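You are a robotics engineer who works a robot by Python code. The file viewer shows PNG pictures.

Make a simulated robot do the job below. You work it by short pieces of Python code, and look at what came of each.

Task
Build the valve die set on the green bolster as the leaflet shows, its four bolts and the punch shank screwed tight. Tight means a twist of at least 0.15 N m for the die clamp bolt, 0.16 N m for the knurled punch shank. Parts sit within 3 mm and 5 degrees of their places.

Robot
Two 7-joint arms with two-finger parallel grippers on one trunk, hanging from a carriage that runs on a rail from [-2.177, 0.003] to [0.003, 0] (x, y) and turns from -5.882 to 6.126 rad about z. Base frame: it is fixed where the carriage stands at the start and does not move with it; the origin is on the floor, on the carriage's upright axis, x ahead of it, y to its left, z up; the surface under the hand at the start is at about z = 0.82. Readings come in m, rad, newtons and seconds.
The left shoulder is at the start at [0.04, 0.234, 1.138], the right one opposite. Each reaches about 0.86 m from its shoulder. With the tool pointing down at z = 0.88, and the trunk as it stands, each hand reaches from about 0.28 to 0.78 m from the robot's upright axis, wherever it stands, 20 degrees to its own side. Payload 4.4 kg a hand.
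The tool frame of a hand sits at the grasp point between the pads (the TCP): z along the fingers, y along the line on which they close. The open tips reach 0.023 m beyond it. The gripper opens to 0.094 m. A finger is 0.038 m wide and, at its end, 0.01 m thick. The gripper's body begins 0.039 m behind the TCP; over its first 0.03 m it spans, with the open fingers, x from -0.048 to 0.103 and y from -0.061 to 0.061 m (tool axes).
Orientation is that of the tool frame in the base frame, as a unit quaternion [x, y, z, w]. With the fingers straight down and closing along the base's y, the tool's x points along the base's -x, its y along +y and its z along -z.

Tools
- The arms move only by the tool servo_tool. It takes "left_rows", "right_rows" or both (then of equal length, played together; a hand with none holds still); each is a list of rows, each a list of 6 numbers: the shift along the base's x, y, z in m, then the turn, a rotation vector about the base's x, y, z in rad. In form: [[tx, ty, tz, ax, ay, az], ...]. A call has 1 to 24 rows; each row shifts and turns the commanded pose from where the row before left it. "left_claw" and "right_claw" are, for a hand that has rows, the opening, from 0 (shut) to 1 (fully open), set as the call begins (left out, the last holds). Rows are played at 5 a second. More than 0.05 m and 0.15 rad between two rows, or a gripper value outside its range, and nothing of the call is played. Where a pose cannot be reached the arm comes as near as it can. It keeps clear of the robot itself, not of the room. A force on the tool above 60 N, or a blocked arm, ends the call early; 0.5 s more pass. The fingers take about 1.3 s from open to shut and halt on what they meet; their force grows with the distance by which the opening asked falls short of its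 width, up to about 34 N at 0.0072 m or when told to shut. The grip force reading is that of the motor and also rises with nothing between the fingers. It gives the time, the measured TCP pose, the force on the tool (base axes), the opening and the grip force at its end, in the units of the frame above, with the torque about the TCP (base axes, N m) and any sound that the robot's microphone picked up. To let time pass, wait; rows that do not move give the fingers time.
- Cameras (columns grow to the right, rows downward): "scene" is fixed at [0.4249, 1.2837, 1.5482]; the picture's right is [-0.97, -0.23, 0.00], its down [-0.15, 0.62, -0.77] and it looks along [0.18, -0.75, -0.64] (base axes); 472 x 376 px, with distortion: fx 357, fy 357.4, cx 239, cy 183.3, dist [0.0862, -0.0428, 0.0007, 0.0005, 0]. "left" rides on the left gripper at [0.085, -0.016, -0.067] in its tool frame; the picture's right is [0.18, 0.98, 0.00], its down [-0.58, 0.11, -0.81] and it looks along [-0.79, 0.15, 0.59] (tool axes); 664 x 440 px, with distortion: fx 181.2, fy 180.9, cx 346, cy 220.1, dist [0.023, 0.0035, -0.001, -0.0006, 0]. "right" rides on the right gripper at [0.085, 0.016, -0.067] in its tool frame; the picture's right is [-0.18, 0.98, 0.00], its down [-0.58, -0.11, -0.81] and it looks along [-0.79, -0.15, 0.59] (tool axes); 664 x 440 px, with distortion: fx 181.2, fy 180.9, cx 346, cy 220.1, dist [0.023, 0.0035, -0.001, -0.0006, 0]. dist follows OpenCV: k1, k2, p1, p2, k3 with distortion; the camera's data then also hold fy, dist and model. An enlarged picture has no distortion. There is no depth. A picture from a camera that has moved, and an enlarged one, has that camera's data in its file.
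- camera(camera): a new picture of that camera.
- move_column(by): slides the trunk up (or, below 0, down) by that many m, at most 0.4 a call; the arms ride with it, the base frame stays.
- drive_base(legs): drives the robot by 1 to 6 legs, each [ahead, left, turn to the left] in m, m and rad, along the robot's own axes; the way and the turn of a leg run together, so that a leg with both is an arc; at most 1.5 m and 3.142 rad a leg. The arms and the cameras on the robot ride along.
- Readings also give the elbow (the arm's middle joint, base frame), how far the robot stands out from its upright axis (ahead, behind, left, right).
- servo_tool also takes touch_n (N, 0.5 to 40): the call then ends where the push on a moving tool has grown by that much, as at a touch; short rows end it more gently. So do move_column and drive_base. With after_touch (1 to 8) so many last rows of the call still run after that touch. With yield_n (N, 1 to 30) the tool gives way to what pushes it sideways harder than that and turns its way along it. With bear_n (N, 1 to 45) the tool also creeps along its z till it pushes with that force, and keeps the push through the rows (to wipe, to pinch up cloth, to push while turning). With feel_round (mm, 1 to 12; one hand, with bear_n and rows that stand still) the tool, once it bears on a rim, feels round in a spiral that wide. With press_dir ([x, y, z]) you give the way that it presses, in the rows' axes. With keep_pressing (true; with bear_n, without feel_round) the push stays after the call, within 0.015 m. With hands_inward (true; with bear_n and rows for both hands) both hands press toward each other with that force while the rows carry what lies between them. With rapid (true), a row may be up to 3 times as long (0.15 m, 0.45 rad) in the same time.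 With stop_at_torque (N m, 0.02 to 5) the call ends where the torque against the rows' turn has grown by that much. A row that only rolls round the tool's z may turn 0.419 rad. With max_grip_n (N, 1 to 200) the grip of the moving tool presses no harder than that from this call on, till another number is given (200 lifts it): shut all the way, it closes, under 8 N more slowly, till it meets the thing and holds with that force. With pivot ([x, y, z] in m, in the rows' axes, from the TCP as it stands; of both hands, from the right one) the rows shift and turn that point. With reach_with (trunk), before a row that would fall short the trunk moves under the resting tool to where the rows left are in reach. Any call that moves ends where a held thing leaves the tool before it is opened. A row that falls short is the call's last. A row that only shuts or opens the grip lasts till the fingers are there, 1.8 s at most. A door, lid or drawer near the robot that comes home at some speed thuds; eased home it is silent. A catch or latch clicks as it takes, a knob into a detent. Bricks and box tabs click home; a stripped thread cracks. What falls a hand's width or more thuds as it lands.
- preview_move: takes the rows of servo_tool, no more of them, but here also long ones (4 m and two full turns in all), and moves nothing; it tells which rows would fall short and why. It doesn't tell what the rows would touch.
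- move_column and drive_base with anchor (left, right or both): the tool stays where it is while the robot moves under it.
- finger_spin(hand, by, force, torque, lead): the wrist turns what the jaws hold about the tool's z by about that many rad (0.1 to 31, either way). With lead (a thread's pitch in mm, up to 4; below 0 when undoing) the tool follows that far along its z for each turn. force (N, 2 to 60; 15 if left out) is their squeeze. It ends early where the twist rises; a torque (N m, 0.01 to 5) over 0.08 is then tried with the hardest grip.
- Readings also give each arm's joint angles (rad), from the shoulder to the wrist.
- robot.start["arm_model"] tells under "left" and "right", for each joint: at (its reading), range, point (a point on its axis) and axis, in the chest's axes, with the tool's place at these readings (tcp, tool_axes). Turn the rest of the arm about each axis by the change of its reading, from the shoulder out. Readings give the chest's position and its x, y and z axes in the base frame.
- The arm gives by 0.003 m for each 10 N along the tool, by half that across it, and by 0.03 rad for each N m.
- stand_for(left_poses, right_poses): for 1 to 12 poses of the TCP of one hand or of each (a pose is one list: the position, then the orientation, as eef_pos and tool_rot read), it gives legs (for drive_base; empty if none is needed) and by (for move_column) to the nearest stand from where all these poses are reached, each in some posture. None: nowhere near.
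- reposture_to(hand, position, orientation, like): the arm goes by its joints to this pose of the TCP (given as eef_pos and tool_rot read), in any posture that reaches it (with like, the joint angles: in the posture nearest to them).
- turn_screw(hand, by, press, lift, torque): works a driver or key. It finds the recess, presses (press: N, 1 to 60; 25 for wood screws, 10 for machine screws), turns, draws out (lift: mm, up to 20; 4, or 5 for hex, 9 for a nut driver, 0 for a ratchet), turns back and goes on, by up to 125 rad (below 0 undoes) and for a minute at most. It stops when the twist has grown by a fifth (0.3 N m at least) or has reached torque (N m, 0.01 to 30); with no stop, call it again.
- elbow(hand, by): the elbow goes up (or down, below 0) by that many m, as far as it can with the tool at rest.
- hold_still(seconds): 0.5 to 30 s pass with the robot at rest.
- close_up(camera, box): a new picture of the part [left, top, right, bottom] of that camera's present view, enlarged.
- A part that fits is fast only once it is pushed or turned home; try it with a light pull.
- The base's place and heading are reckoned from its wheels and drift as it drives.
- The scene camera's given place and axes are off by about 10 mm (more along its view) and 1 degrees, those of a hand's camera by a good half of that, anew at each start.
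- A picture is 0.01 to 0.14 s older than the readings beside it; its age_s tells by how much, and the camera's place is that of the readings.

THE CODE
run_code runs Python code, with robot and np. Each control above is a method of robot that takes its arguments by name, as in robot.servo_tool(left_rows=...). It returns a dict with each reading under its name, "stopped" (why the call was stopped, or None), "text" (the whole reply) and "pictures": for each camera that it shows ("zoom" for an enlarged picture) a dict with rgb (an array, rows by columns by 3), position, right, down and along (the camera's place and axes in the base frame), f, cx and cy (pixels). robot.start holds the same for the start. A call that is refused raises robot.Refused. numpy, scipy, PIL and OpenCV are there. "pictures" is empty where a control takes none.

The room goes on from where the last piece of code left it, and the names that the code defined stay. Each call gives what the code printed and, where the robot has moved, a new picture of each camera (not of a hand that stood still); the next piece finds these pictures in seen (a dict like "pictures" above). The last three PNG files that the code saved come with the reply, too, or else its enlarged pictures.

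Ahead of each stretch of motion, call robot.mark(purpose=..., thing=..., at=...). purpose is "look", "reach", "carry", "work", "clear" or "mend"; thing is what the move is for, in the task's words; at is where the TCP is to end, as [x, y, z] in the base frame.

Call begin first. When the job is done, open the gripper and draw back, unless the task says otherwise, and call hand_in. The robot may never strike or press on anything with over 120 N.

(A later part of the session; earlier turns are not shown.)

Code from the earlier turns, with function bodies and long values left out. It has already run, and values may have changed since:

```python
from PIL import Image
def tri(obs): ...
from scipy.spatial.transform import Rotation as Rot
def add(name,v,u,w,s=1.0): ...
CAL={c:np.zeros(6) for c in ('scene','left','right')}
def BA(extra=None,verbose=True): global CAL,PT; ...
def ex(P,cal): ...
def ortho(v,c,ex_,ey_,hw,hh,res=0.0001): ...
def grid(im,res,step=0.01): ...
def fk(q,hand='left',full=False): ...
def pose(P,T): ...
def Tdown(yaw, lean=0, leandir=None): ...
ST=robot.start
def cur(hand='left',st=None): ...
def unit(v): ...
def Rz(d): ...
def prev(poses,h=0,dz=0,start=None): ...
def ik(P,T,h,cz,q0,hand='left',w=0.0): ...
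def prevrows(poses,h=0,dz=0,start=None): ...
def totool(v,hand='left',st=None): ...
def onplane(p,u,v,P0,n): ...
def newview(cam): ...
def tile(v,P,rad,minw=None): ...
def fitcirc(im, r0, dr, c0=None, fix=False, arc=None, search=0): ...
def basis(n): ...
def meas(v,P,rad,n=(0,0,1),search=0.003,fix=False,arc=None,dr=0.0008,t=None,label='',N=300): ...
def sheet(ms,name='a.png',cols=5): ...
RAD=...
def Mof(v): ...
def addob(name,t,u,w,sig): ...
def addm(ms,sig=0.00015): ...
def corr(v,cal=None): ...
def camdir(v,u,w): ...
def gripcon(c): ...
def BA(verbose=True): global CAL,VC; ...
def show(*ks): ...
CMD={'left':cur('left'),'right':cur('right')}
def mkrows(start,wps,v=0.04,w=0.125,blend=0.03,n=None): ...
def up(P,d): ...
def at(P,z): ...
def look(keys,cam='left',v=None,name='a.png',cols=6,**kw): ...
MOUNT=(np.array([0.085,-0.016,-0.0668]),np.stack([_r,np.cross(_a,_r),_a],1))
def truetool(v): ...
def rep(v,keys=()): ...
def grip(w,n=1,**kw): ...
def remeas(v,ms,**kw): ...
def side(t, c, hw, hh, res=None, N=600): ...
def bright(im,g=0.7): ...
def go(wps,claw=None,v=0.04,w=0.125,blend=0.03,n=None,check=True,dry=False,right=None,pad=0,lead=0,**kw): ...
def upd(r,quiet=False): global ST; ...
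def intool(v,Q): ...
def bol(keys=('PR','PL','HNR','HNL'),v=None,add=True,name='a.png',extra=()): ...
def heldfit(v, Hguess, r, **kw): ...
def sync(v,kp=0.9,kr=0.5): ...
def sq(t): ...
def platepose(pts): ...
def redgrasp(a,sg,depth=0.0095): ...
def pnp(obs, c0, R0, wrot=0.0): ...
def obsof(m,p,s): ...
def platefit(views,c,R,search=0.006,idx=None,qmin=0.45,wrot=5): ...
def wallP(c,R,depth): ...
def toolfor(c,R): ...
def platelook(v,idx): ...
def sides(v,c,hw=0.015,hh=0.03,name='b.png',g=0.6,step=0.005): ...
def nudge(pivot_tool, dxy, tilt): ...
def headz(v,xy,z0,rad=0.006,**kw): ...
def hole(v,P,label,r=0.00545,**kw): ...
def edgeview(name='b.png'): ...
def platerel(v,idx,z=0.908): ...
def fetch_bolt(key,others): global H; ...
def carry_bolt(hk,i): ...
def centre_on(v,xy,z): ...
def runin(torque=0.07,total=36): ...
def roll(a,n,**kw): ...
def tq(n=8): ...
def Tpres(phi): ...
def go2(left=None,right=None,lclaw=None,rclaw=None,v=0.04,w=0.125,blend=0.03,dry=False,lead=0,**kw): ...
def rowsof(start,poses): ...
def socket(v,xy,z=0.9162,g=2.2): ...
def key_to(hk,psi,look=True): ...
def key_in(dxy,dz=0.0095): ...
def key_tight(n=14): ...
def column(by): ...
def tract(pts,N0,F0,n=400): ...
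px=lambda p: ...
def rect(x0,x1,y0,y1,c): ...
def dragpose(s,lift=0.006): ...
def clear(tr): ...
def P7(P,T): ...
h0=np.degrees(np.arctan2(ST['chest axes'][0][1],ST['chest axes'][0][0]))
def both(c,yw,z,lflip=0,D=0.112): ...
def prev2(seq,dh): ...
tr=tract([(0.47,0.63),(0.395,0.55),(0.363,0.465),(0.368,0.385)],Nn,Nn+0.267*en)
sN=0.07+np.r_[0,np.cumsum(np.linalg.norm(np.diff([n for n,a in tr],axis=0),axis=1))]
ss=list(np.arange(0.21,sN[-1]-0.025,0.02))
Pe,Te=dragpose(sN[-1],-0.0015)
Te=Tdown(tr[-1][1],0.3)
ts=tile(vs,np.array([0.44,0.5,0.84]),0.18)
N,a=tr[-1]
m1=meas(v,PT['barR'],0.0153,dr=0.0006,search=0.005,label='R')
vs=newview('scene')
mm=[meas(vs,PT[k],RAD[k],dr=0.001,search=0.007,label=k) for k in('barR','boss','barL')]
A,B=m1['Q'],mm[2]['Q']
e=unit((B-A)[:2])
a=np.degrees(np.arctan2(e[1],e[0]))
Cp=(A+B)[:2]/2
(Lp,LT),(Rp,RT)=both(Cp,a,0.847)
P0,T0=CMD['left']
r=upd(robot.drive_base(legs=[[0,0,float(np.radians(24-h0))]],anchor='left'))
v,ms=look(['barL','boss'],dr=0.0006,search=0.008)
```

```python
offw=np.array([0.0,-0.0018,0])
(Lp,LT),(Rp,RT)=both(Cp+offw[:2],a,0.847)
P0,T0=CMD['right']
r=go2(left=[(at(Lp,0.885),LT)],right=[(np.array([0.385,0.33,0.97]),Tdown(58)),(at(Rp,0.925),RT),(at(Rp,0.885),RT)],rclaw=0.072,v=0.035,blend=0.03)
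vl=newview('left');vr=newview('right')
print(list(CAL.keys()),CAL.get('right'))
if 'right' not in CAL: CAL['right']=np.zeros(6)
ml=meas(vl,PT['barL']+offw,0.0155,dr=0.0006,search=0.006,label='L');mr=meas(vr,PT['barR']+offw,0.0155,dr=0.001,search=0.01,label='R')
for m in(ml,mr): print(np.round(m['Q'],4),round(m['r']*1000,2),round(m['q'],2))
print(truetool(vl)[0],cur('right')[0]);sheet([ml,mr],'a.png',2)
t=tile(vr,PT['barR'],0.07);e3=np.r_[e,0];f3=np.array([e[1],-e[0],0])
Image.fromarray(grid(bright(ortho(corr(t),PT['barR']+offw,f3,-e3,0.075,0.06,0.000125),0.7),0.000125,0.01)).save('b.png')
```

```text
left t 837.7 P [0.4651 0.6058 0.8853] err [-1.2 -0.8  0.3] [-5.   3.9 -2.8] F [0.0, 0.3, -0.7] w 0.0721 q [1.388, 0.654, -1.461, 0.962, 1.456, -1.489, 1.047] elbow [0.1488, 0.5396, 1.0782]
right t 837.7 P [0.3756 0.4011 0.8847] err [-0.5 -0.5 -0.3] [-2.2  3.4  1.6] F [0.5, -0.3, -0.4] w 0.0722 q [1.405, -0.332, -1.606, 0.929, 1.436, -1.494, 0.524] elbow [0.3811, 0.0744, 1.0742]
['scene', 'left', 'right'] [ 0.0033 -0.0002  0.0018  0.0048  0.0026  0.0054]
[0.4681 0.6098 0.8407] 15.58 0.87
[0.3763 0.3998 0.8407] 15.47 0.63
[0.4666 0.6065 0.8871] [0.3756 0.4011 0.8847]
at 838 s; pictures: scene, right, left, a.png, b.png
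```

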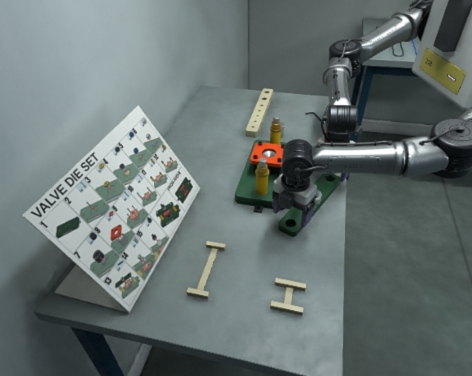

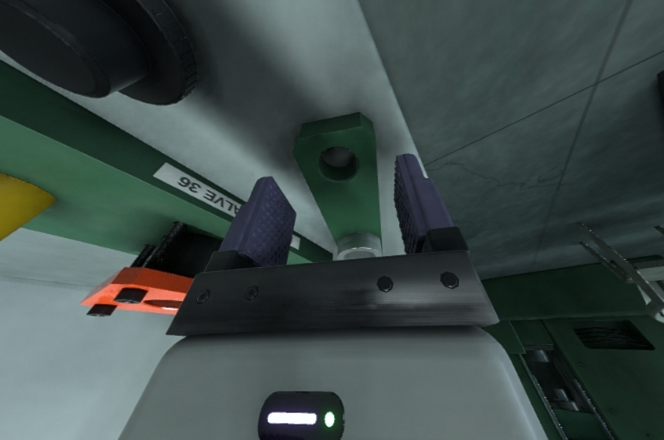

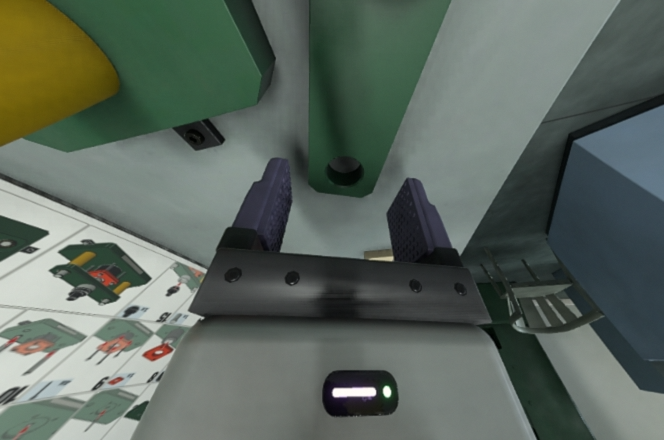

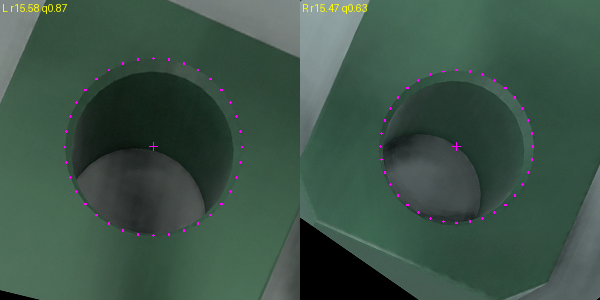

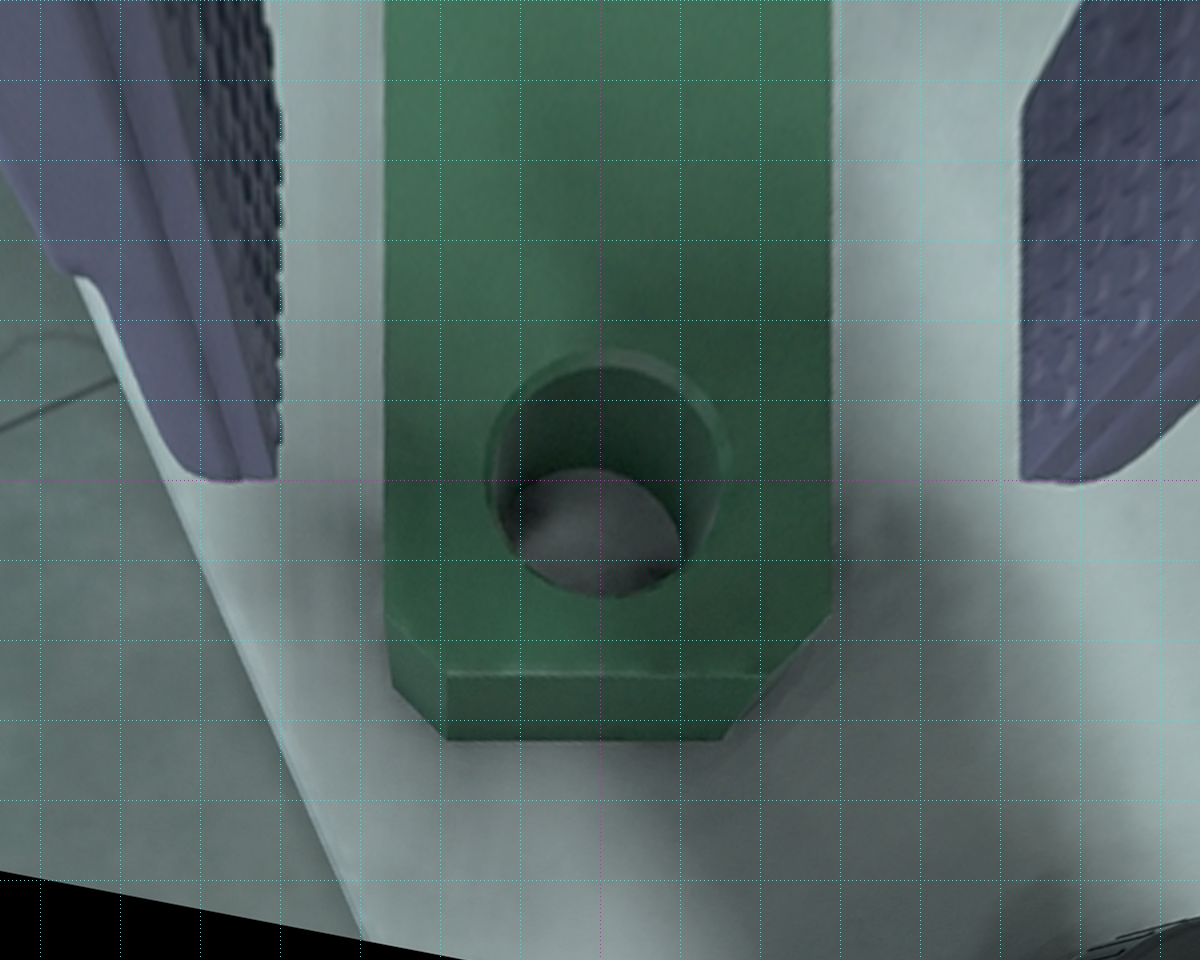

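```python
Lc,LTc=CMD['left'];Rc,RTc=CMD['right']
r=go2(left=[(Lc+[0,0,-0.0402],LTc)],right=[(Rc+0.0015*e3+0.0005*f3+[0,0,-0.0385],RTc)],v=0.008,touch_n=6)
if not r['stopped']:
    r=upd(robot.servo_tool(left_rows=[[0.]*6]*2,right_rows=[[0.]*6]*2,left_claw=0.0,right_claw=0.0),quiet=True)
def rep2():
    for h in('left','right'):
        P,T=cur(h);print(h,P,'err',np.round((P-CMD[h][0])*1000,1),np.round(Rot.from_matrix(T@CMD[h][1].T).as_rotvec()*1000,1),'F',ST[h+'_mean force'],'M',ST[h+'_wrist_torque'],'w',ST[h+'_grip_width'],'g',ST[h+'_grasp_force'])
rep2()
def holein(v,H):
    hn=v['cam'];P,T=cur(hn)
    if hn=='left': P,T=truetool(v)
    else:
        M=Mof(v);Mr=MOUNTR[1];T=M@Mr.T;P=v['position']-T@MOUNTR[0]
    m=meas(v,P+T@H,0.0155,n=-T[:,2],dr=0.0008,search=0.004,label=hn);c=corr(v)['position'];Q2=c+(m['Q']-c)*0.01555/m['r']
    print(hn,'hole in tool',np.round(T.T@(m['Q']-P)*1000,2),'r',round(m['r']*1000,2),'q',round(m['q'],2),'by size',np.round(T.T@(Q2-P)*1000,2))
    return m,P,T
Sy=np.diag([1.,-1,1]);MOUNTR=(Sy@MOUNT[0],Sy@MOUNT[1]@np.diag([-1.,1,1]));print(MOUNTR)
vl=newview('left');vr=newview('right')
ml,_,_=holein(vl,np.array([-0.0035,0,0.006]));mr,_,_=holein(vr,np.array([0.0025,0,0.006]));sheet([ml,mr],'a.png',2)
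```

```text
left t 840.0 P [0.4672 0.606  0.8448] err [ 0.9 -0.6  0. ] [-5.   3.9 -2.8] F [-0.3, 0.4, 0.6] w 0.0721 q [1.325, 0.627, -1.456, 0.908, 1.436, -1.428, 1.025] elbow [0.1553, 0.5337, 1.0605]
right t 840.0 P [0.3763 0.4024 0.8454] err [-0.8 -0.4 -1.1] [-2.2  3.3 -1.1] F [0.4, -0.1, -0.2] w 0.0722 q [1.339, -0.354, -1.634, 0.859, 1.395, -1.445, 0.487] elbow [0.3704, 0.0805, 1.0505]
left [0.4668 0.6054 0.8459] err [ 0.5 -1.2  1.1] [ 5.5 -1.2 -1.1] F [-0.19, 0.97, 0.13] M [-0.01, 0.04, 0.03] w 0.0559 g 33.9
right [0.3757 0.4025 0.8444] err [-1.4 -0.3 -2.1] [ 0.6  2.8 -1.1] F [-0.06, 0.82, -0.09] M [-0.01, -0.1, -0.01] w 0.0558 g 33.9
(array([ 0.085 ,  0.016 , -0.0668]), array([[-0.185 , -0.5808, -0.7927],
       [ 0.9827, -0.1093, -0.1492],
       [ 0.    , -0.8067,  0.591 ]]))
left hole in tool [-4.32  0.06  6.  ] r 15.61 q 0.75 by size [-3.95 -0.    5.69]
right hole in tool [ 3.58 -1.93  6.  ] r 15.87 q 0.81 by size [ 5.16 -1.52  4.58]
at 841 s; pictures: scene, right, left, a.png
```

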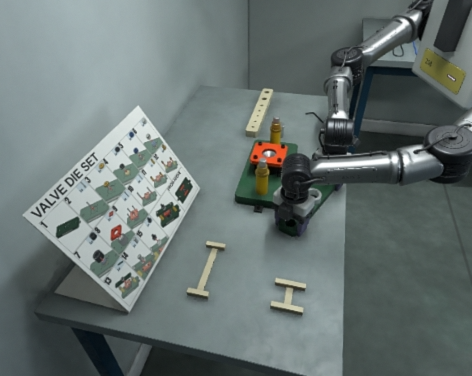

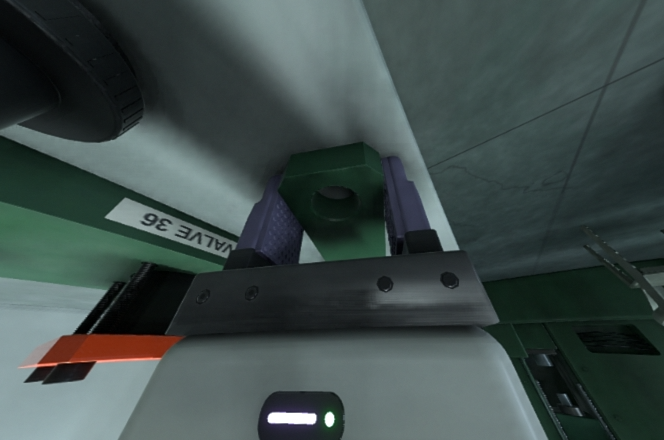

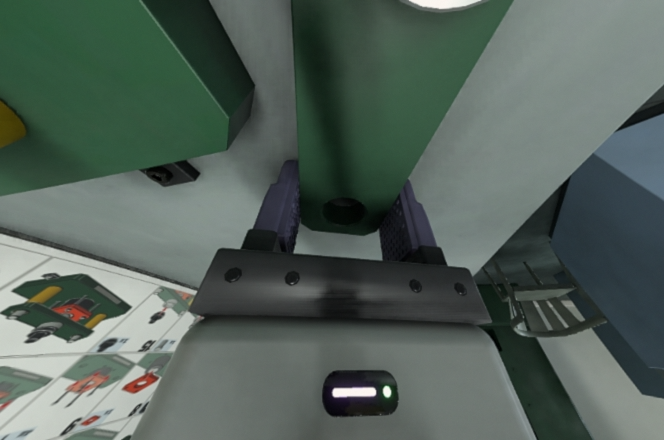

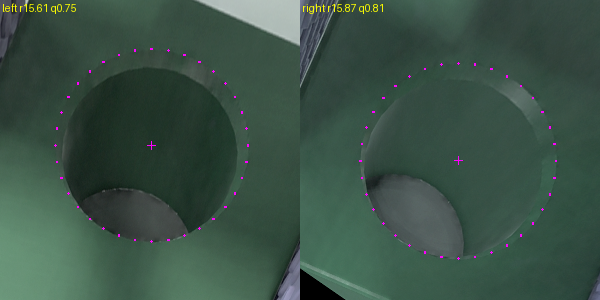

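```python
BAR=[np.r_[(CMD['left'][0]+CMD['right'][0])[:2]/2,0.8205],Rz(a)]
def setrel():
    global REL
    REL={h:(BAR[1].T@(CMD[h][0]-BAR[0]),BAR[1].T@CMD[h][1]) for h in('left','right')}
setrel()
def barmove(wps,v=0.02,w=0.06,blend=0.03,pad=3,extra=None,**kw):
    global BAR
    rows,end=mkrows(tuple(BAR),wps,v,w,blend);P,T=BAR;seq=[(P,T)]
    for r_ in rows:
        P=P+r_[:3];T=Rot.from_rotvec(r_[3:]).as_matrix()@T;seq.append((P,T))
    R={}
    for h in REL:
        ps=[(P+T@REL[h][0],T@REL[h][1]) for P,T in seq]
        if extra and h in extra: ps=[(p+np.asarray(extra[h])*i/(len(ps)-1),t) for i,(p,t) in enumerate(ps)]
        R[h]=([list(map(float,np.r_[q[0]-p[0],Rot.from_matrix(q[1]@p[1].T).as_rotvec()])) for p,q in zip(ps,ps[1:])]+[[0.]*6]*pad,ps[-1])
    assert len(R['left'][0])<=24,len(R['left'][0])
    a_={h+'_rows':R[h][0] for h in R};t=robot.preview_move(**a_)['text']
    if 'every row is in reach' not in t: raise RuntimeError(t)
    r=upd(robot.servo_tool(**a_,**kw),quiet=True)
    if r['stopped']:
        print('STOPPED',r['stopped'])
        for h in R: CMD[h]=cur(h)
        BAR=[(CMD['left'][0]-end[1]@REL['left'][0]+CMD['right'][0]-end[1]@REL['right'][0])/2,end[1]]
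    else:
        BAR=list(end)
        for h in R: CMD[h]=R[h][1]
    setrel();print('t',r['clock'],'chest',ST['chest position']);rep2();return r
robot.mark(purpose='carry',thing='green bar onto the bushes, with both hands',at=[0.5637,0.511,0.951])
r=barmove([(up(BAR[0],0.022),BAR[1])],v=0.006)
vl=newview('left');vr=newview('right')
ml,_,_=holein(vl,np.array([-0.004,0,0.006]));mr,_,_=holein(vr,np.array([0.0036,-0.0019,0.006]));sheet([ml,mr],'a.png',2)
```

```text
t 844.1 chest [-0.0005, -0.0008, 1.1343]
left [0.4666 0.606  0.8671] err [ 0.3 -0.6  0.3] [4.4 0.5 1.6] F [0.03, -0.65, -11.52] M [0.17, -0.07, 0.01] w 0.0559 g 34.3
right [0.3772 0.4046 0.868 ] err [ 0.1  1.8 -0.5] [-2.2  3.4  1.6] F [0.17, 0.53, -11.44] M [-0.04, 0.03, 0.0] w 0.0558 g 33.9
left hole in tool [-4.27  0.03  6.  ] r 15.63 q 0.8 by size [-3.82 -0.04  5.64]
right hole in tool [ 3.58 -1.87  6.  ] r 15.9 q 0.72 by size [ 5.31 -1.42  4.44]
at 844 s; pictures: scene, right, left, a.png
```

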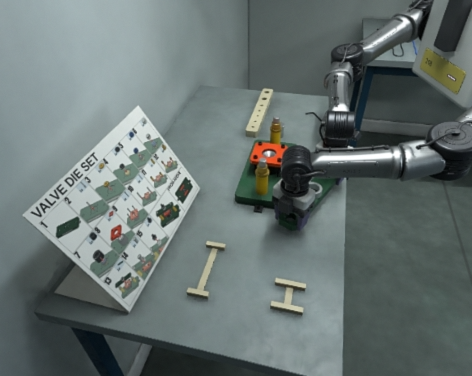

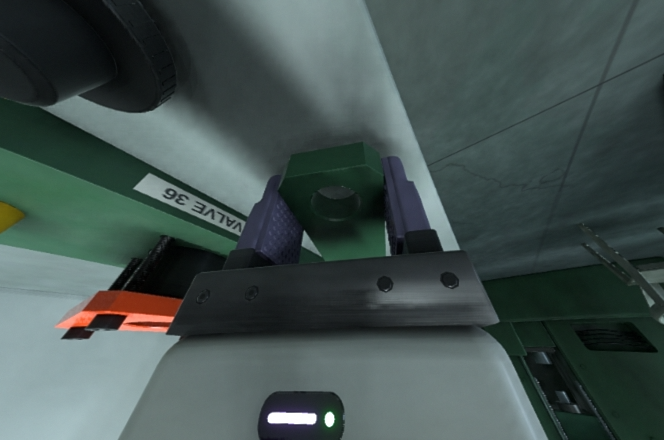

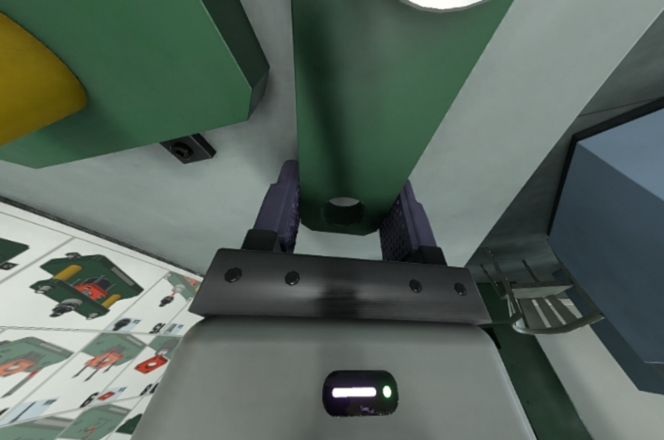

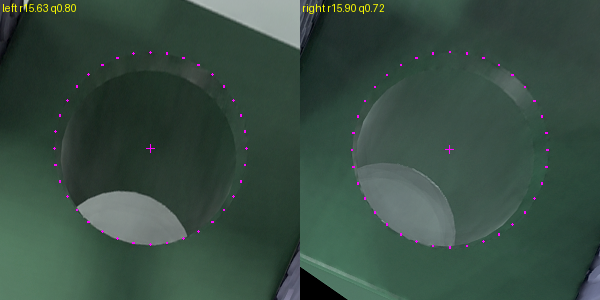

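```python
r=barmove([(at(BAR[0],0.985),BAR[1]),(np.array([0.564,0.3988,0.984]),Rz(90)),(np.array([0.564,0.3988,0.977]),Rz(90))],v=0.02,w=0.06,blend=0.04,pad=2)
vl=newview('left');vr=newview('right')
ml,PLt,TLt=holein(vl,np.array([-0.004,0,0.006]));mr,PRt,TRt=holein(vr,np.array([0.0036,-0.0019,0.006]))
print(ml['Q'],mr['Q'])
vs=newview('scene');ts=tile(vs,np.array([0.5637,0.515,0.96]),0.06);t=tile(vr,np.array([0.5637,0.2835,0.95]),0.06)
Image.fromarray(bright(ts['rgb'],0.7)).resize((944,752)).save('a.png');Image.fromarray(bright(t['rgb'],0.7)).resize((996,660)).save('b.png')
```

```text
t 848.7 chest [-0.0009, -0.0006, 1.134]
left [0.5643 0.5107 1.0018] err [0.6 0.7 0.5] [ 0.   2.8 -2.8] F [0.22, -3.31, -11.55] M [0.07, -0.09, -0.02] w 0.0559 g 33.7
right [0.5642 0.2874 1.0029] err [-0.  -0.1 -0.1] [ 7.1  1.4 -4.2] F [0.24, 3.03, -10.91] M [-0.07, 0.05, 0.01] w 0.0558 g 34.0
left hole in tool [-4.21  0.01  6.  ] r 15.66 q 0.88 by size [-3.57 -0.09  5.48]
right hole in tool [ 3.65 -1.87  6.  ] r 15.81 q 0.81 by size [ 4.97 -1.52  4.81]
[0.5636 0.5155 0.9962] [0.5658 0.2856 0.9948]
at 849 s; pictures: scene, right, left, a.png, b.png
```

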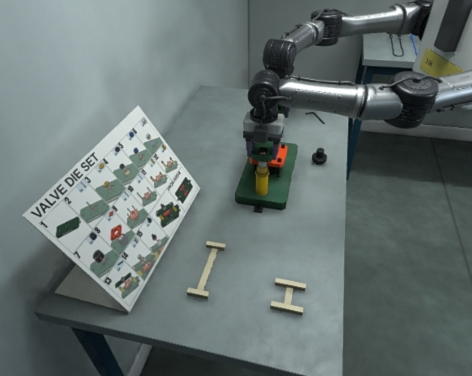

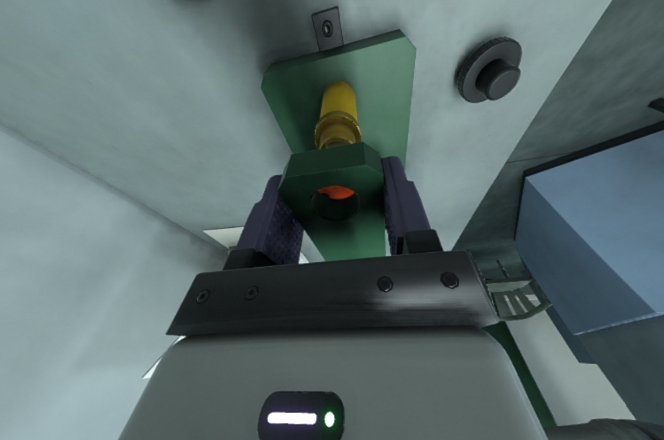

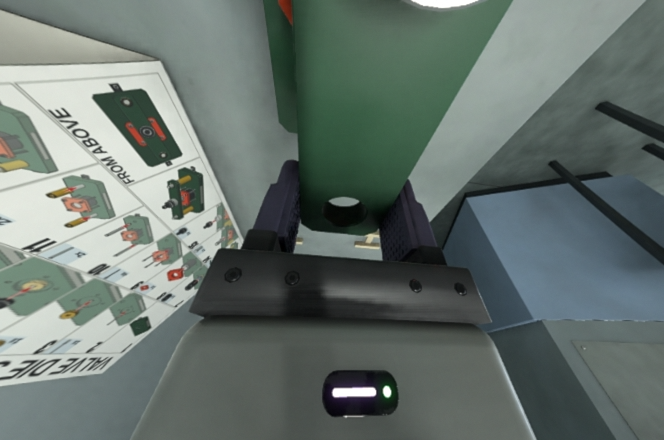

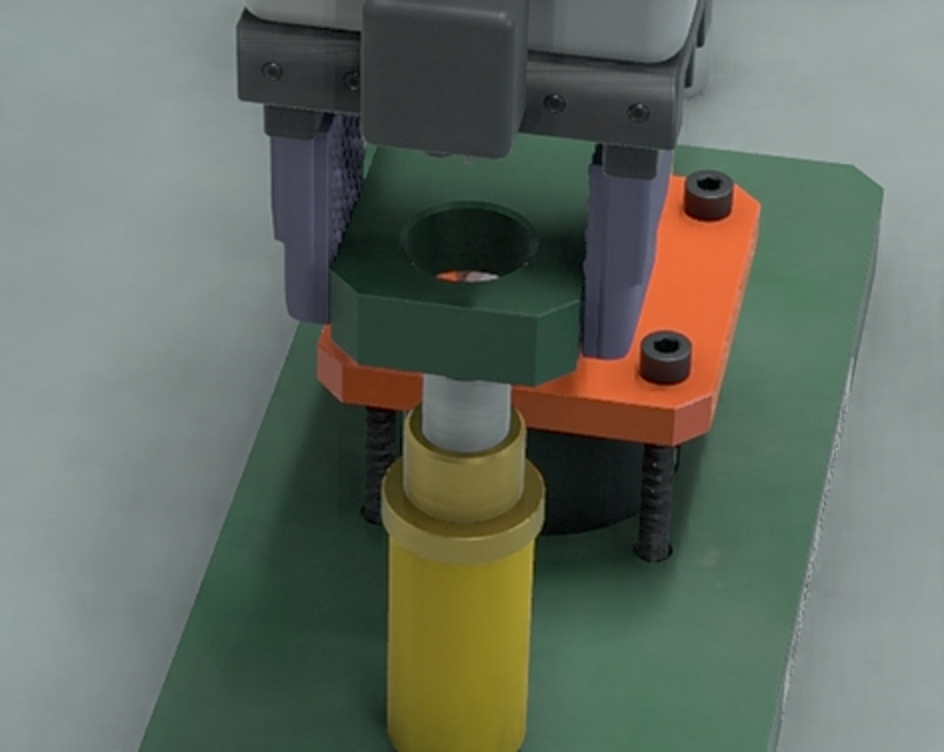

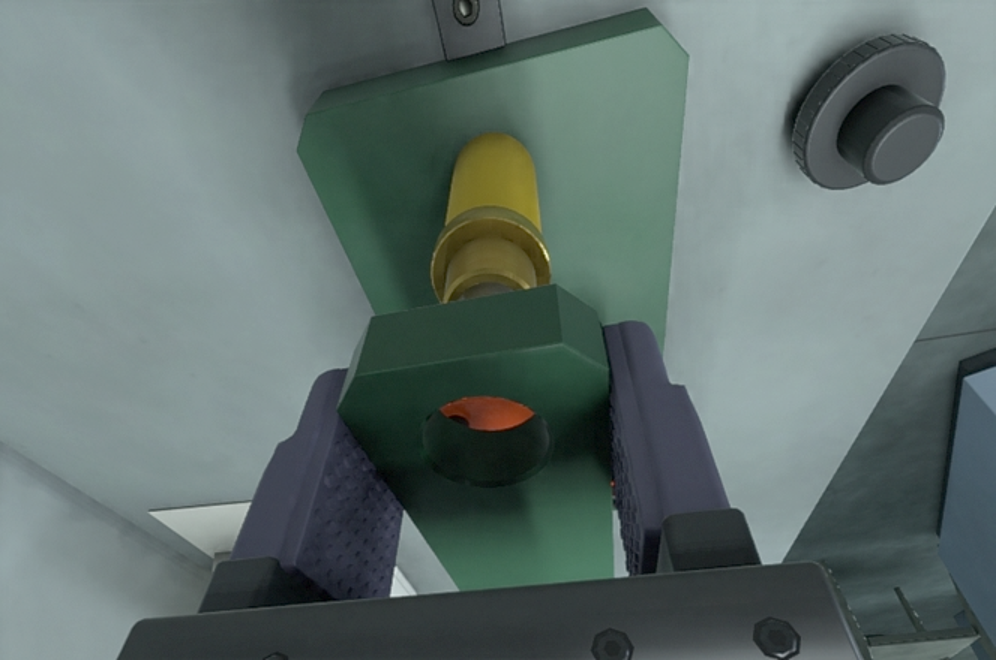

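```python
cL=np.array([0.5637,0.515,0.965]);cR=np.array([0.565,0.2846,0.965])
ts=tile(vs,cL,0.045);tr_=tile(vr,cR,0.05)
im,aL,res=side(ts,cL,0.028,0.055,res=0.0001);im2,aR,_=side(tr_,cR,0.028,0.055,res=0.0001);print(aL,aR)
Image.fromarray(np.hstack([grid(bright(im,0.6),res,0.005),grid(bright(im2,0.6),res,0.005)])).save('b.png')
mL=meas(vs,[0.5637,0.515,0.9962],0.0155,dr=0.001,search=0.004,label='holeL')
mB=meas(vs,[0.5637,0.515,0.9245],0.0185,dr=0.001,search=0.004,label='flangeL')
c2=np.array([0.565,0.2846,0.9245])
mF=meas(vr,c2,0.0183,dr=0.0008,search=0.005,label='flangeR')
for m in(mL,mB,mF): print(m['name'],np.round(m['Q'],4),round(m['r']*1000,2),round(m['q'],2))
sheet([mL,mB,mF,mr],'a.png',4)
```

```text
[-0.9859 -0.1674  0.    ] [ 0.9691 -0.2468  0.    ]
holeL [0.5656 0.513  0.9962] 15.68 0.79
flangeL [0.5653 0.5117 0.9245] 18.88 0.56
flangeR [0.5647 0.2814 0.9245] 18.23 0.66
at 849 s; pictures: b.png, a.png
```

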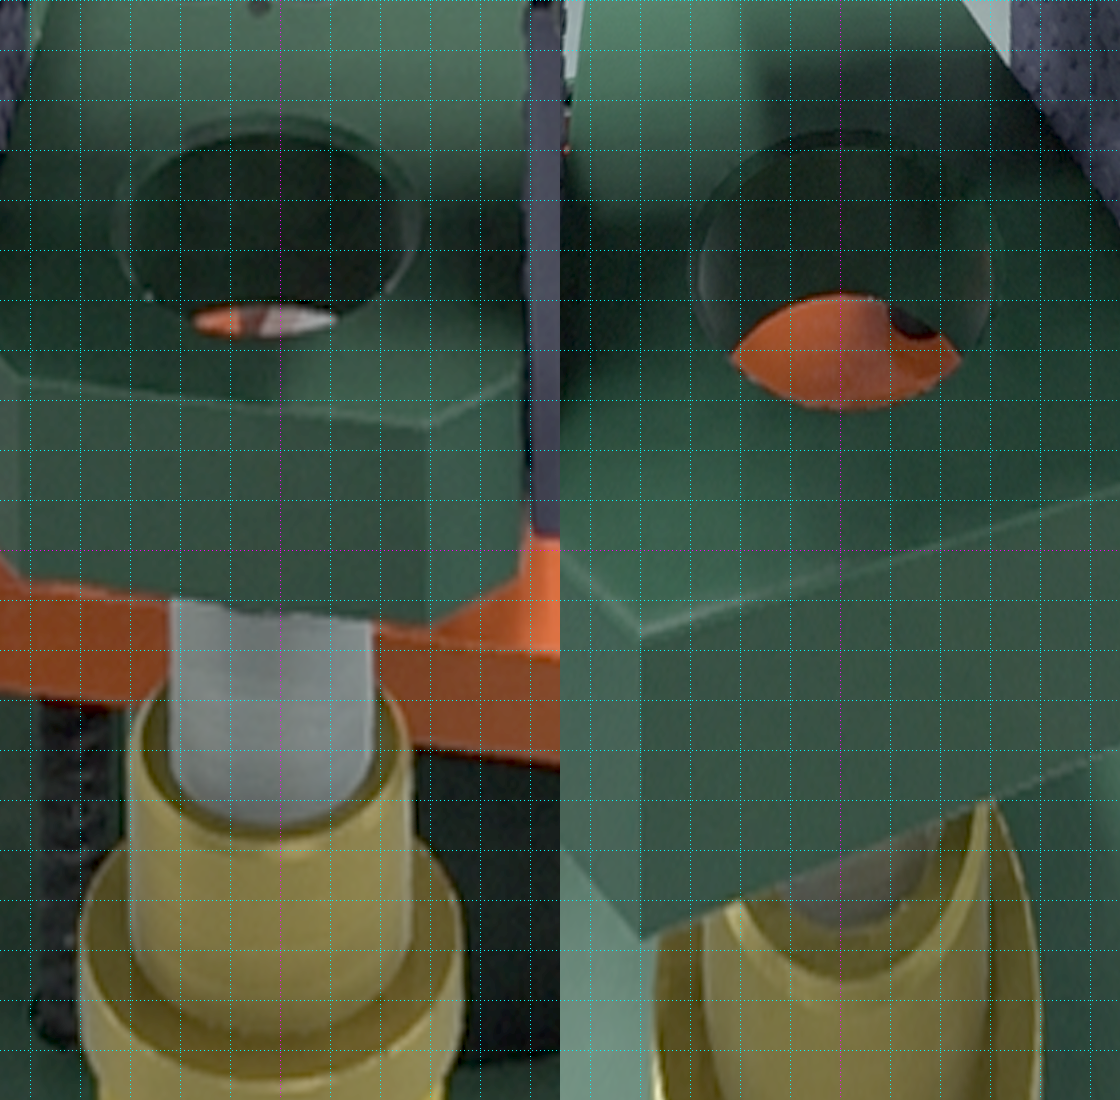

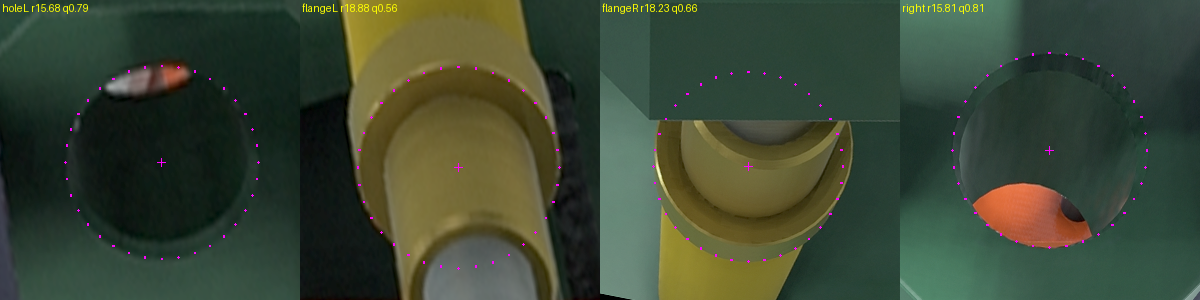

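```python
B0=BAR[0]+[0,-0.0014,0]
r=barmove([(up(B0,-0.003),BAR[1]),(at(B0,0.9475),BAR[1])],v=0.005,blend=0.002,pad=2,touch_n=6)
vl=newview('left');vr=newview('right')
ml,PLt,TLt=holein(vl,np.array([-0.004,0,0.006]));mr,PRt,TRt=holein(vr,np.array([0.0036,-0.0019,0.006]))
pl=meas(vl,at(ml['Q'],0.967),0.0088,dr=0.0006,search=0.004,label='pilL');pr=meas(vr,at(mr['Q'],0.9655),0.0088,dr=0.0006,search=0.004,label='pilR')
for m in(ml,pl,mr,pr): print(m['name'],np.round(m['Q'],4),round(m['r']*1000,2),round(m['q'],2))
sheet([ml,pl,mr,pr],'a.png',4)
```

```text
t 850.8 chest [-0.0018, -0.0017, 1.1348]
left [0.5637 0.5083 0.9713] err [-0.  -0.3 -0.5] [2.8 2.8 0. ] F [1.42, -0.41, -11.58] M [0.09, 0.03, 0.17] w 0.0559 g 34.1
right [0.5643 0.2865 0.9705] err [ 0.1  0.4 -3. ] [8.5 2.8 0. ] F [-1.6, 0.79, -10.96] M [0.04, 0.02, 0.21] w 0.0558 g 34.1
left hole in tool [-4.27  0.01  6.  ] r 15.62 q 0.82 by size [-3.85 -0.06  5.66]
right hole in tool [ 3.7  -1.87  6.  ] r 15.84 q 0.71 by size [ 5.15 -1.48  4.69]
left [0.5631 0.5147 0.9666] 15.62 0.82
pilL [0.5638 0.5148 0.967 ] 8.78 0.78
right [0.5669 0.2845 0.9655] 15.84 0.71
pilR [0.5666 0.2859 0.9655] 8.97 0.81
at 851 s; pictures: scene, right, left, a.png
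```

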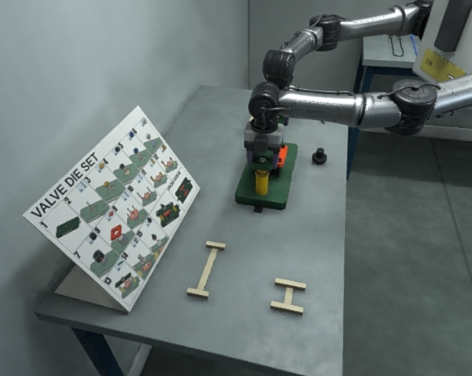

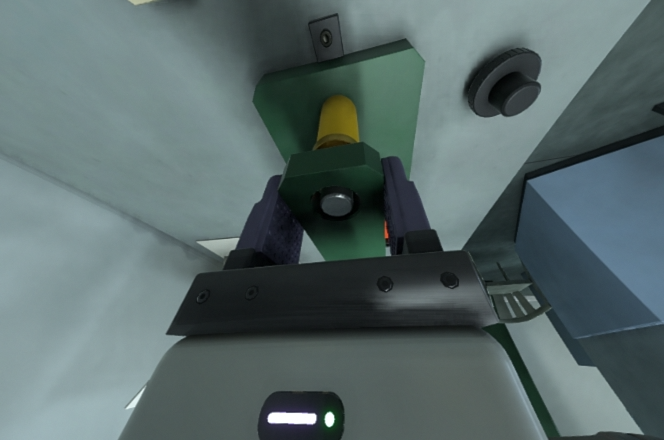

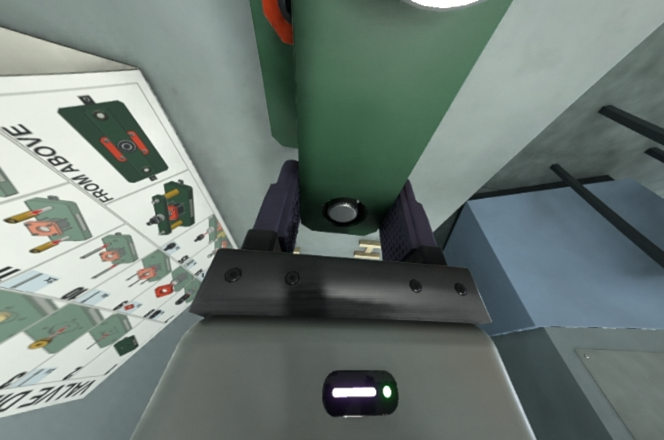

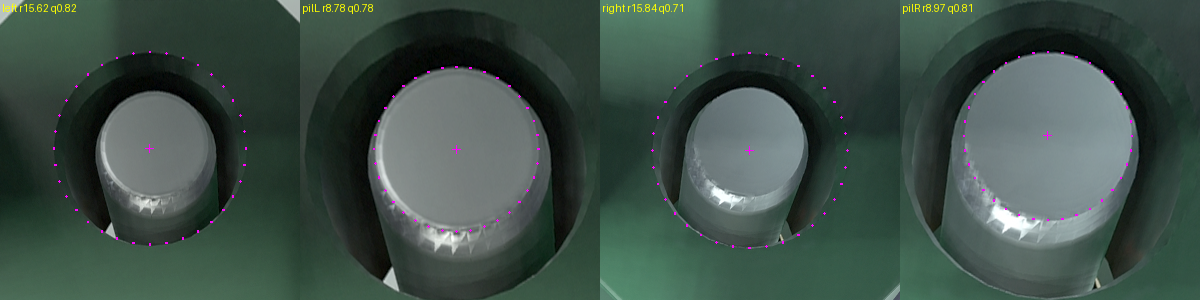

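```python
B0=BAR[0]+[0.0002,0.0004,0]
r=barmove([(up(B0,-0.002),BAR[1]),(at(B0,0.9225),BAR[1])],v=0.003,blend=0.001,pad=2,touch_n=10,extra={'left':[0.0002,0,0],'right':[-0.0003,0,0.0008]})
vl=newview('left');vr=newview('right');vs=newview('scene')
cL=np.array([0.5637,0.515,0.94]);cR=np.array([0.565,0.2846,0.94])
ts=tile(vs,cL,0.045);tr_=tile(vr,cR,0.04)
im,aL,res=side(ts,cL,0.028,0.05,res=0.0001);im2,aR,_=side(tr_,cR,0.028,0.05,res=0.0001)
Image.fromarray(np.hstack([grid(bright(im,0.6),res,0.005),grid(bright(im2,0.6),res,0.005)])).save('b.png')
```

```text
STOPPED stopped in row 12 (left hand): the force on the tool changed by as much as was asked; the commanded pose now lies on the row's line, as far along as the tool got
t 853.7 chest [-0.0017, -0.0012, 1.1347]
left [0.5648 0.5096 0.9505] err [0. 0. 0.] [0. 0. 0.] F [-3.74, 0.14, -2.41] M [0.04, -0.07, -0.02] w 0.0559 g 34.3
right [0.5644 0.2874 0.9503] err [0. 0. 0.] [0. 0. 0.] F [-0.29, 0.81, -4.61] M [-0.05, -0.03, -0.02] w 0.0558 g 33.9
at 854 s; pictures: scene, right, left, b.png
```

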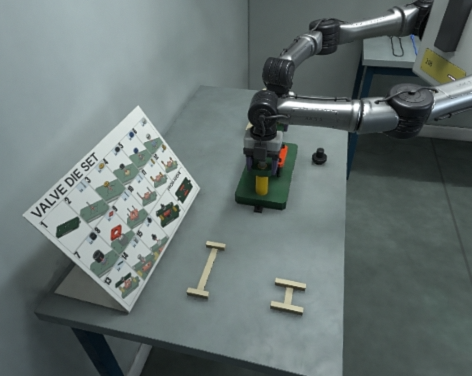

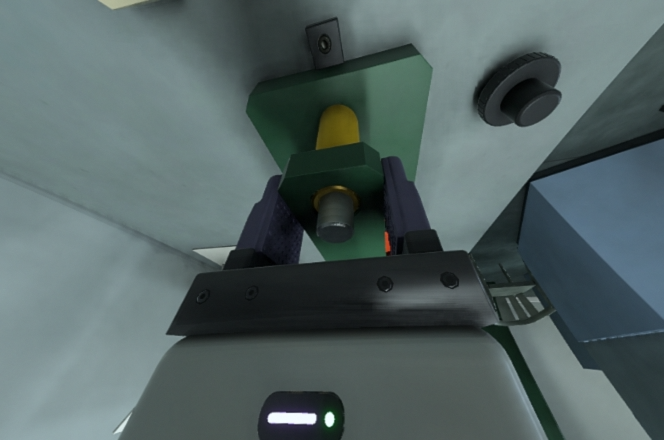

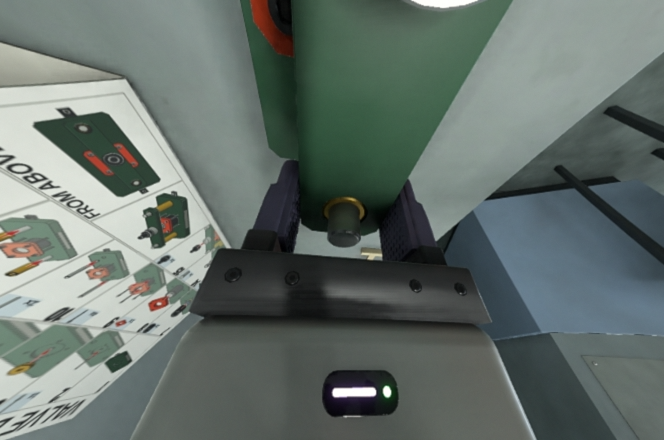

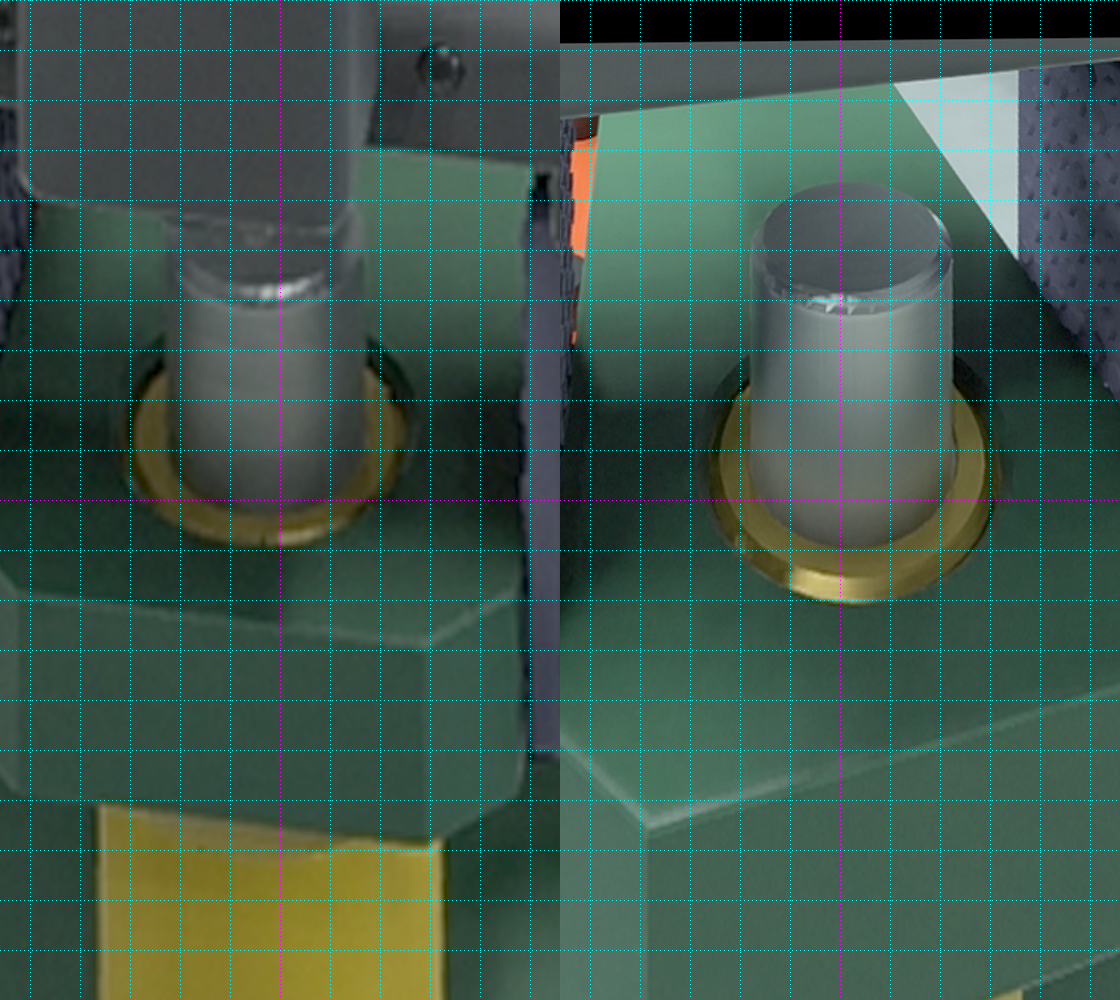

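```python
robot.mark(purpose='clear',thing='green bar',at=[0.565,0.51,1.005])
Lc,LTc=CMD['left'];Rc,RTc=CMD['right'];pu=PT['punch']
r=go2(left=[(at(Lc,0.988),LTc)],right=[(at(Rc,0.988),RTc)],lclaw=0.068,rclaw=0.068,lead=3,v=0.02)
robot.mark(purpose='reach',thing='punch',at=[pu[0],pu[1],0.886])
Lc,LTc=CMD['left'];Rc,RTc=CMD['right']
r=go2(left=[(Lc+[0,-0.012,0.03],LTc),(np.array([0.56,0.33,1.018]),Tdown(50)),(at(pu,1.012),Tdown(10)),(at(pu,0.915),Tdown(10))],right=[(Rc+[0,-0.03,0.03],RTc),(np.array([0.50,0.03,1.05]),Tdown(45)),(np.array([0.42,-0.15,1.06]),Tdown(0))],lclaw=0.052,v=0.035,blend=0.025)
v,ms=look(['punch'],dr=0.0006,search=0.005);print(truetool(v)[0])
t=tile(v,pu-[0,0,0.02],0.035);im,_,res=side(t,pu-[0,0,0.025],0.03,0.05,res=0.0001)
Image.fromarray(grid(bright(im,0.8),res,0.005)).save('b.png')
```

```text
left t 856.7 P [0.5653 0.5093 0.9886] err [ 0.5 -0.3  0.6] [0. 0. 0.] F [0.5, 0.6, 0.0] w 0.068 q [1.545, 0.319, -1.403, 0.677, 1.431, -1.653, 1.506] elbow [0.2441, 0.4564, 1.1262]
right t 856.7 P [0.564  0.2858 0.9886] err [-0.4 -1.6  0.6] [0. 0. 0.] F [-0.9, 0.4, -0.1] w 0.068 q [1.552, 0.012, -1.468, 0.956, 1.499, -1.639, -0.216] elbow [0.4644, -0.0233, 1.1285]
left t 861.3 P [0.5648 0.1689 0.9139] err [-0.7 -1.9 -1.1] [-2.2  1.8 -0.3] F [0.1, 0.2, 0.1] w 0.0521 q [1.426, 0.009, -1.504, 1.117, 1.415, -1.569, 0.867] elbow [0.2944, 0.3532, 1.0822]
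right t 861.3 P [ 0.4202 -0.1509  1.0605] err [ 0.2 -0.9  0.5] [ 4. -2.  2.] F [0.8, 0.3, 0.2] w 0.068 q [1.639, 1.292, -1.311, 2.426, 1.833, -1.765, 1.571] elbow [0.3897, -0.4691, 1.1513]
punch [-0.4  0.5]; 
[0.5637 0.1697 0.9137]
at 861 s; pictures: scene, right, left, a.png, b.png
```

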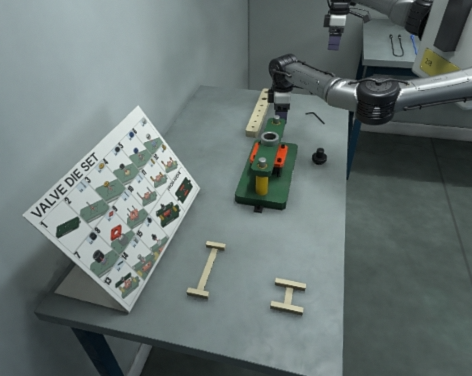

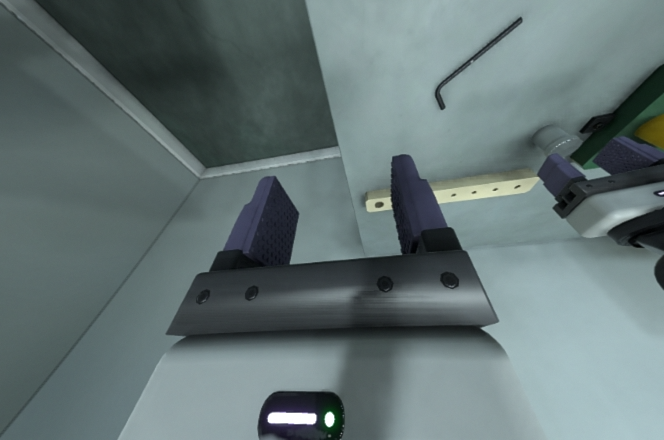

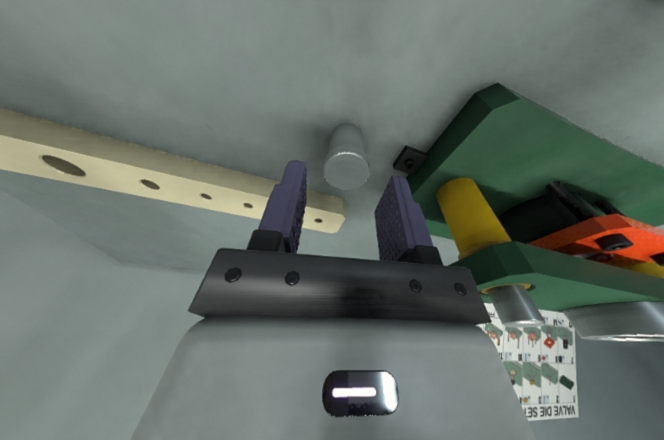

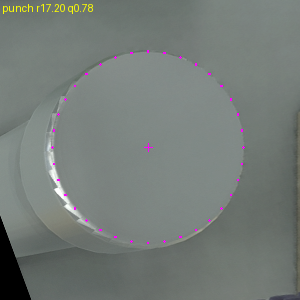

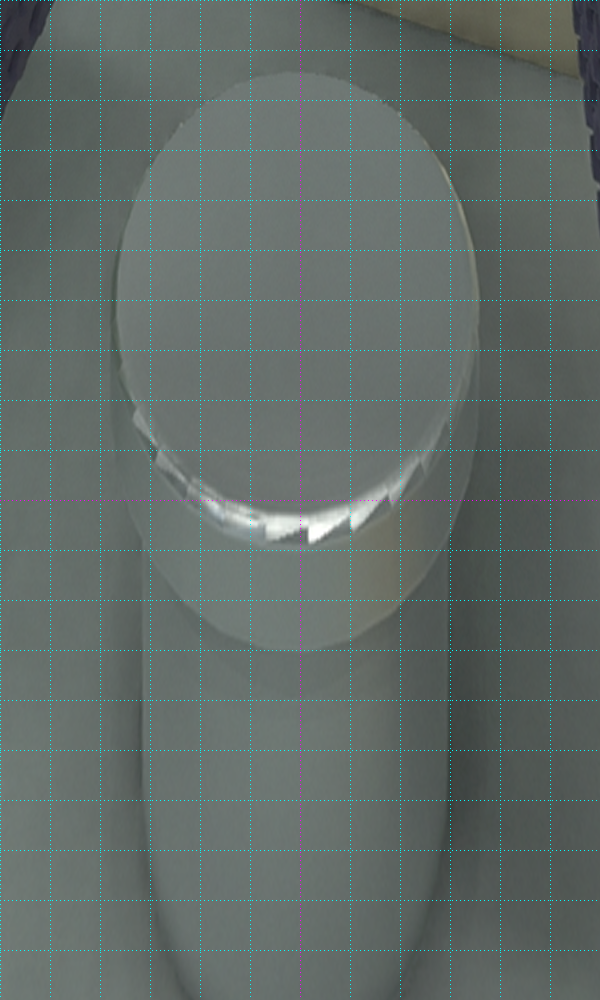

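```python
Q=ms[0]['Q'];P,Tt=truetool(v);Pc,Tc=CMD['left']
d=(Q-P)[:2]
Pg=np.r_[Pc[:2]+d*0.7,Pc[2]+0.886-P[2]]
r=go([(Pg,Tc)],v=0.01,touch_n=8)
if not r['stopped']:
    v=newview('left');m=meas(v,Q,0.017,dr=0.0006,search=0.004);print(np.round(intool(v,m['Q'])*1000,2),m['r'])
    r=grip(0.0)
    v=newview('left');print(np.round(truetool(v)[0],4))
    m,H,H2=heldfit(v,np.array([0,0,0.0163]),0.017,dr=0.0006,search=0.004)
    sheet([m],'a.png',1)
    t=tile(v,pu-[0,0,0.015],0.035);Image.fromarray(bright(t['rgb'],0.7)).resize((996,660)).save('b.png')
```

```text
t 862.9 P [0.5667 0.1696 0.8869] z [-0.0018 -0.0022 -1.    ] yaw 10.0 F [0.5, -1.0, 0.8] M [-0.02, 0.05, 0.02] w 0.0521 g 0.0
   q [1.388, -0.003, -1.518, 1.077, 1.386, -1.534, 0.843] elbz 1.0677 chestz 1.1333 {}
   err mm [ 0.2 -2.4 -0.4] mrad [-2.2  1.8 -0.3]
[ 1.24  0.05 17.99] 0.01719011693923697
t 864.1 P [0.5667 0.1698 0.887 ] z [-0.0018 -0.0022 -1.    ] yaw 10.0 F [-0.8, 0.4, -0.3] M [0.0, 0.0, 0.03] w 0.0351 g 34.0
   q [1.388, -0.003, -1.517, 1.077, 1.388, -1.534, 0.843] elbz 1.0677 chestz 1.1333 {'left_mean force': [0.07, 0.22, -0.27]}
[0.5666 0.1697 0.8878]
held in tool [ 3.08 -0.28 16.3 ] r 17.23 q 0.8 by size [ 4.19 -0.48 15.19]
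at 864 s; pictures: scene, left, a.png, b.png
```

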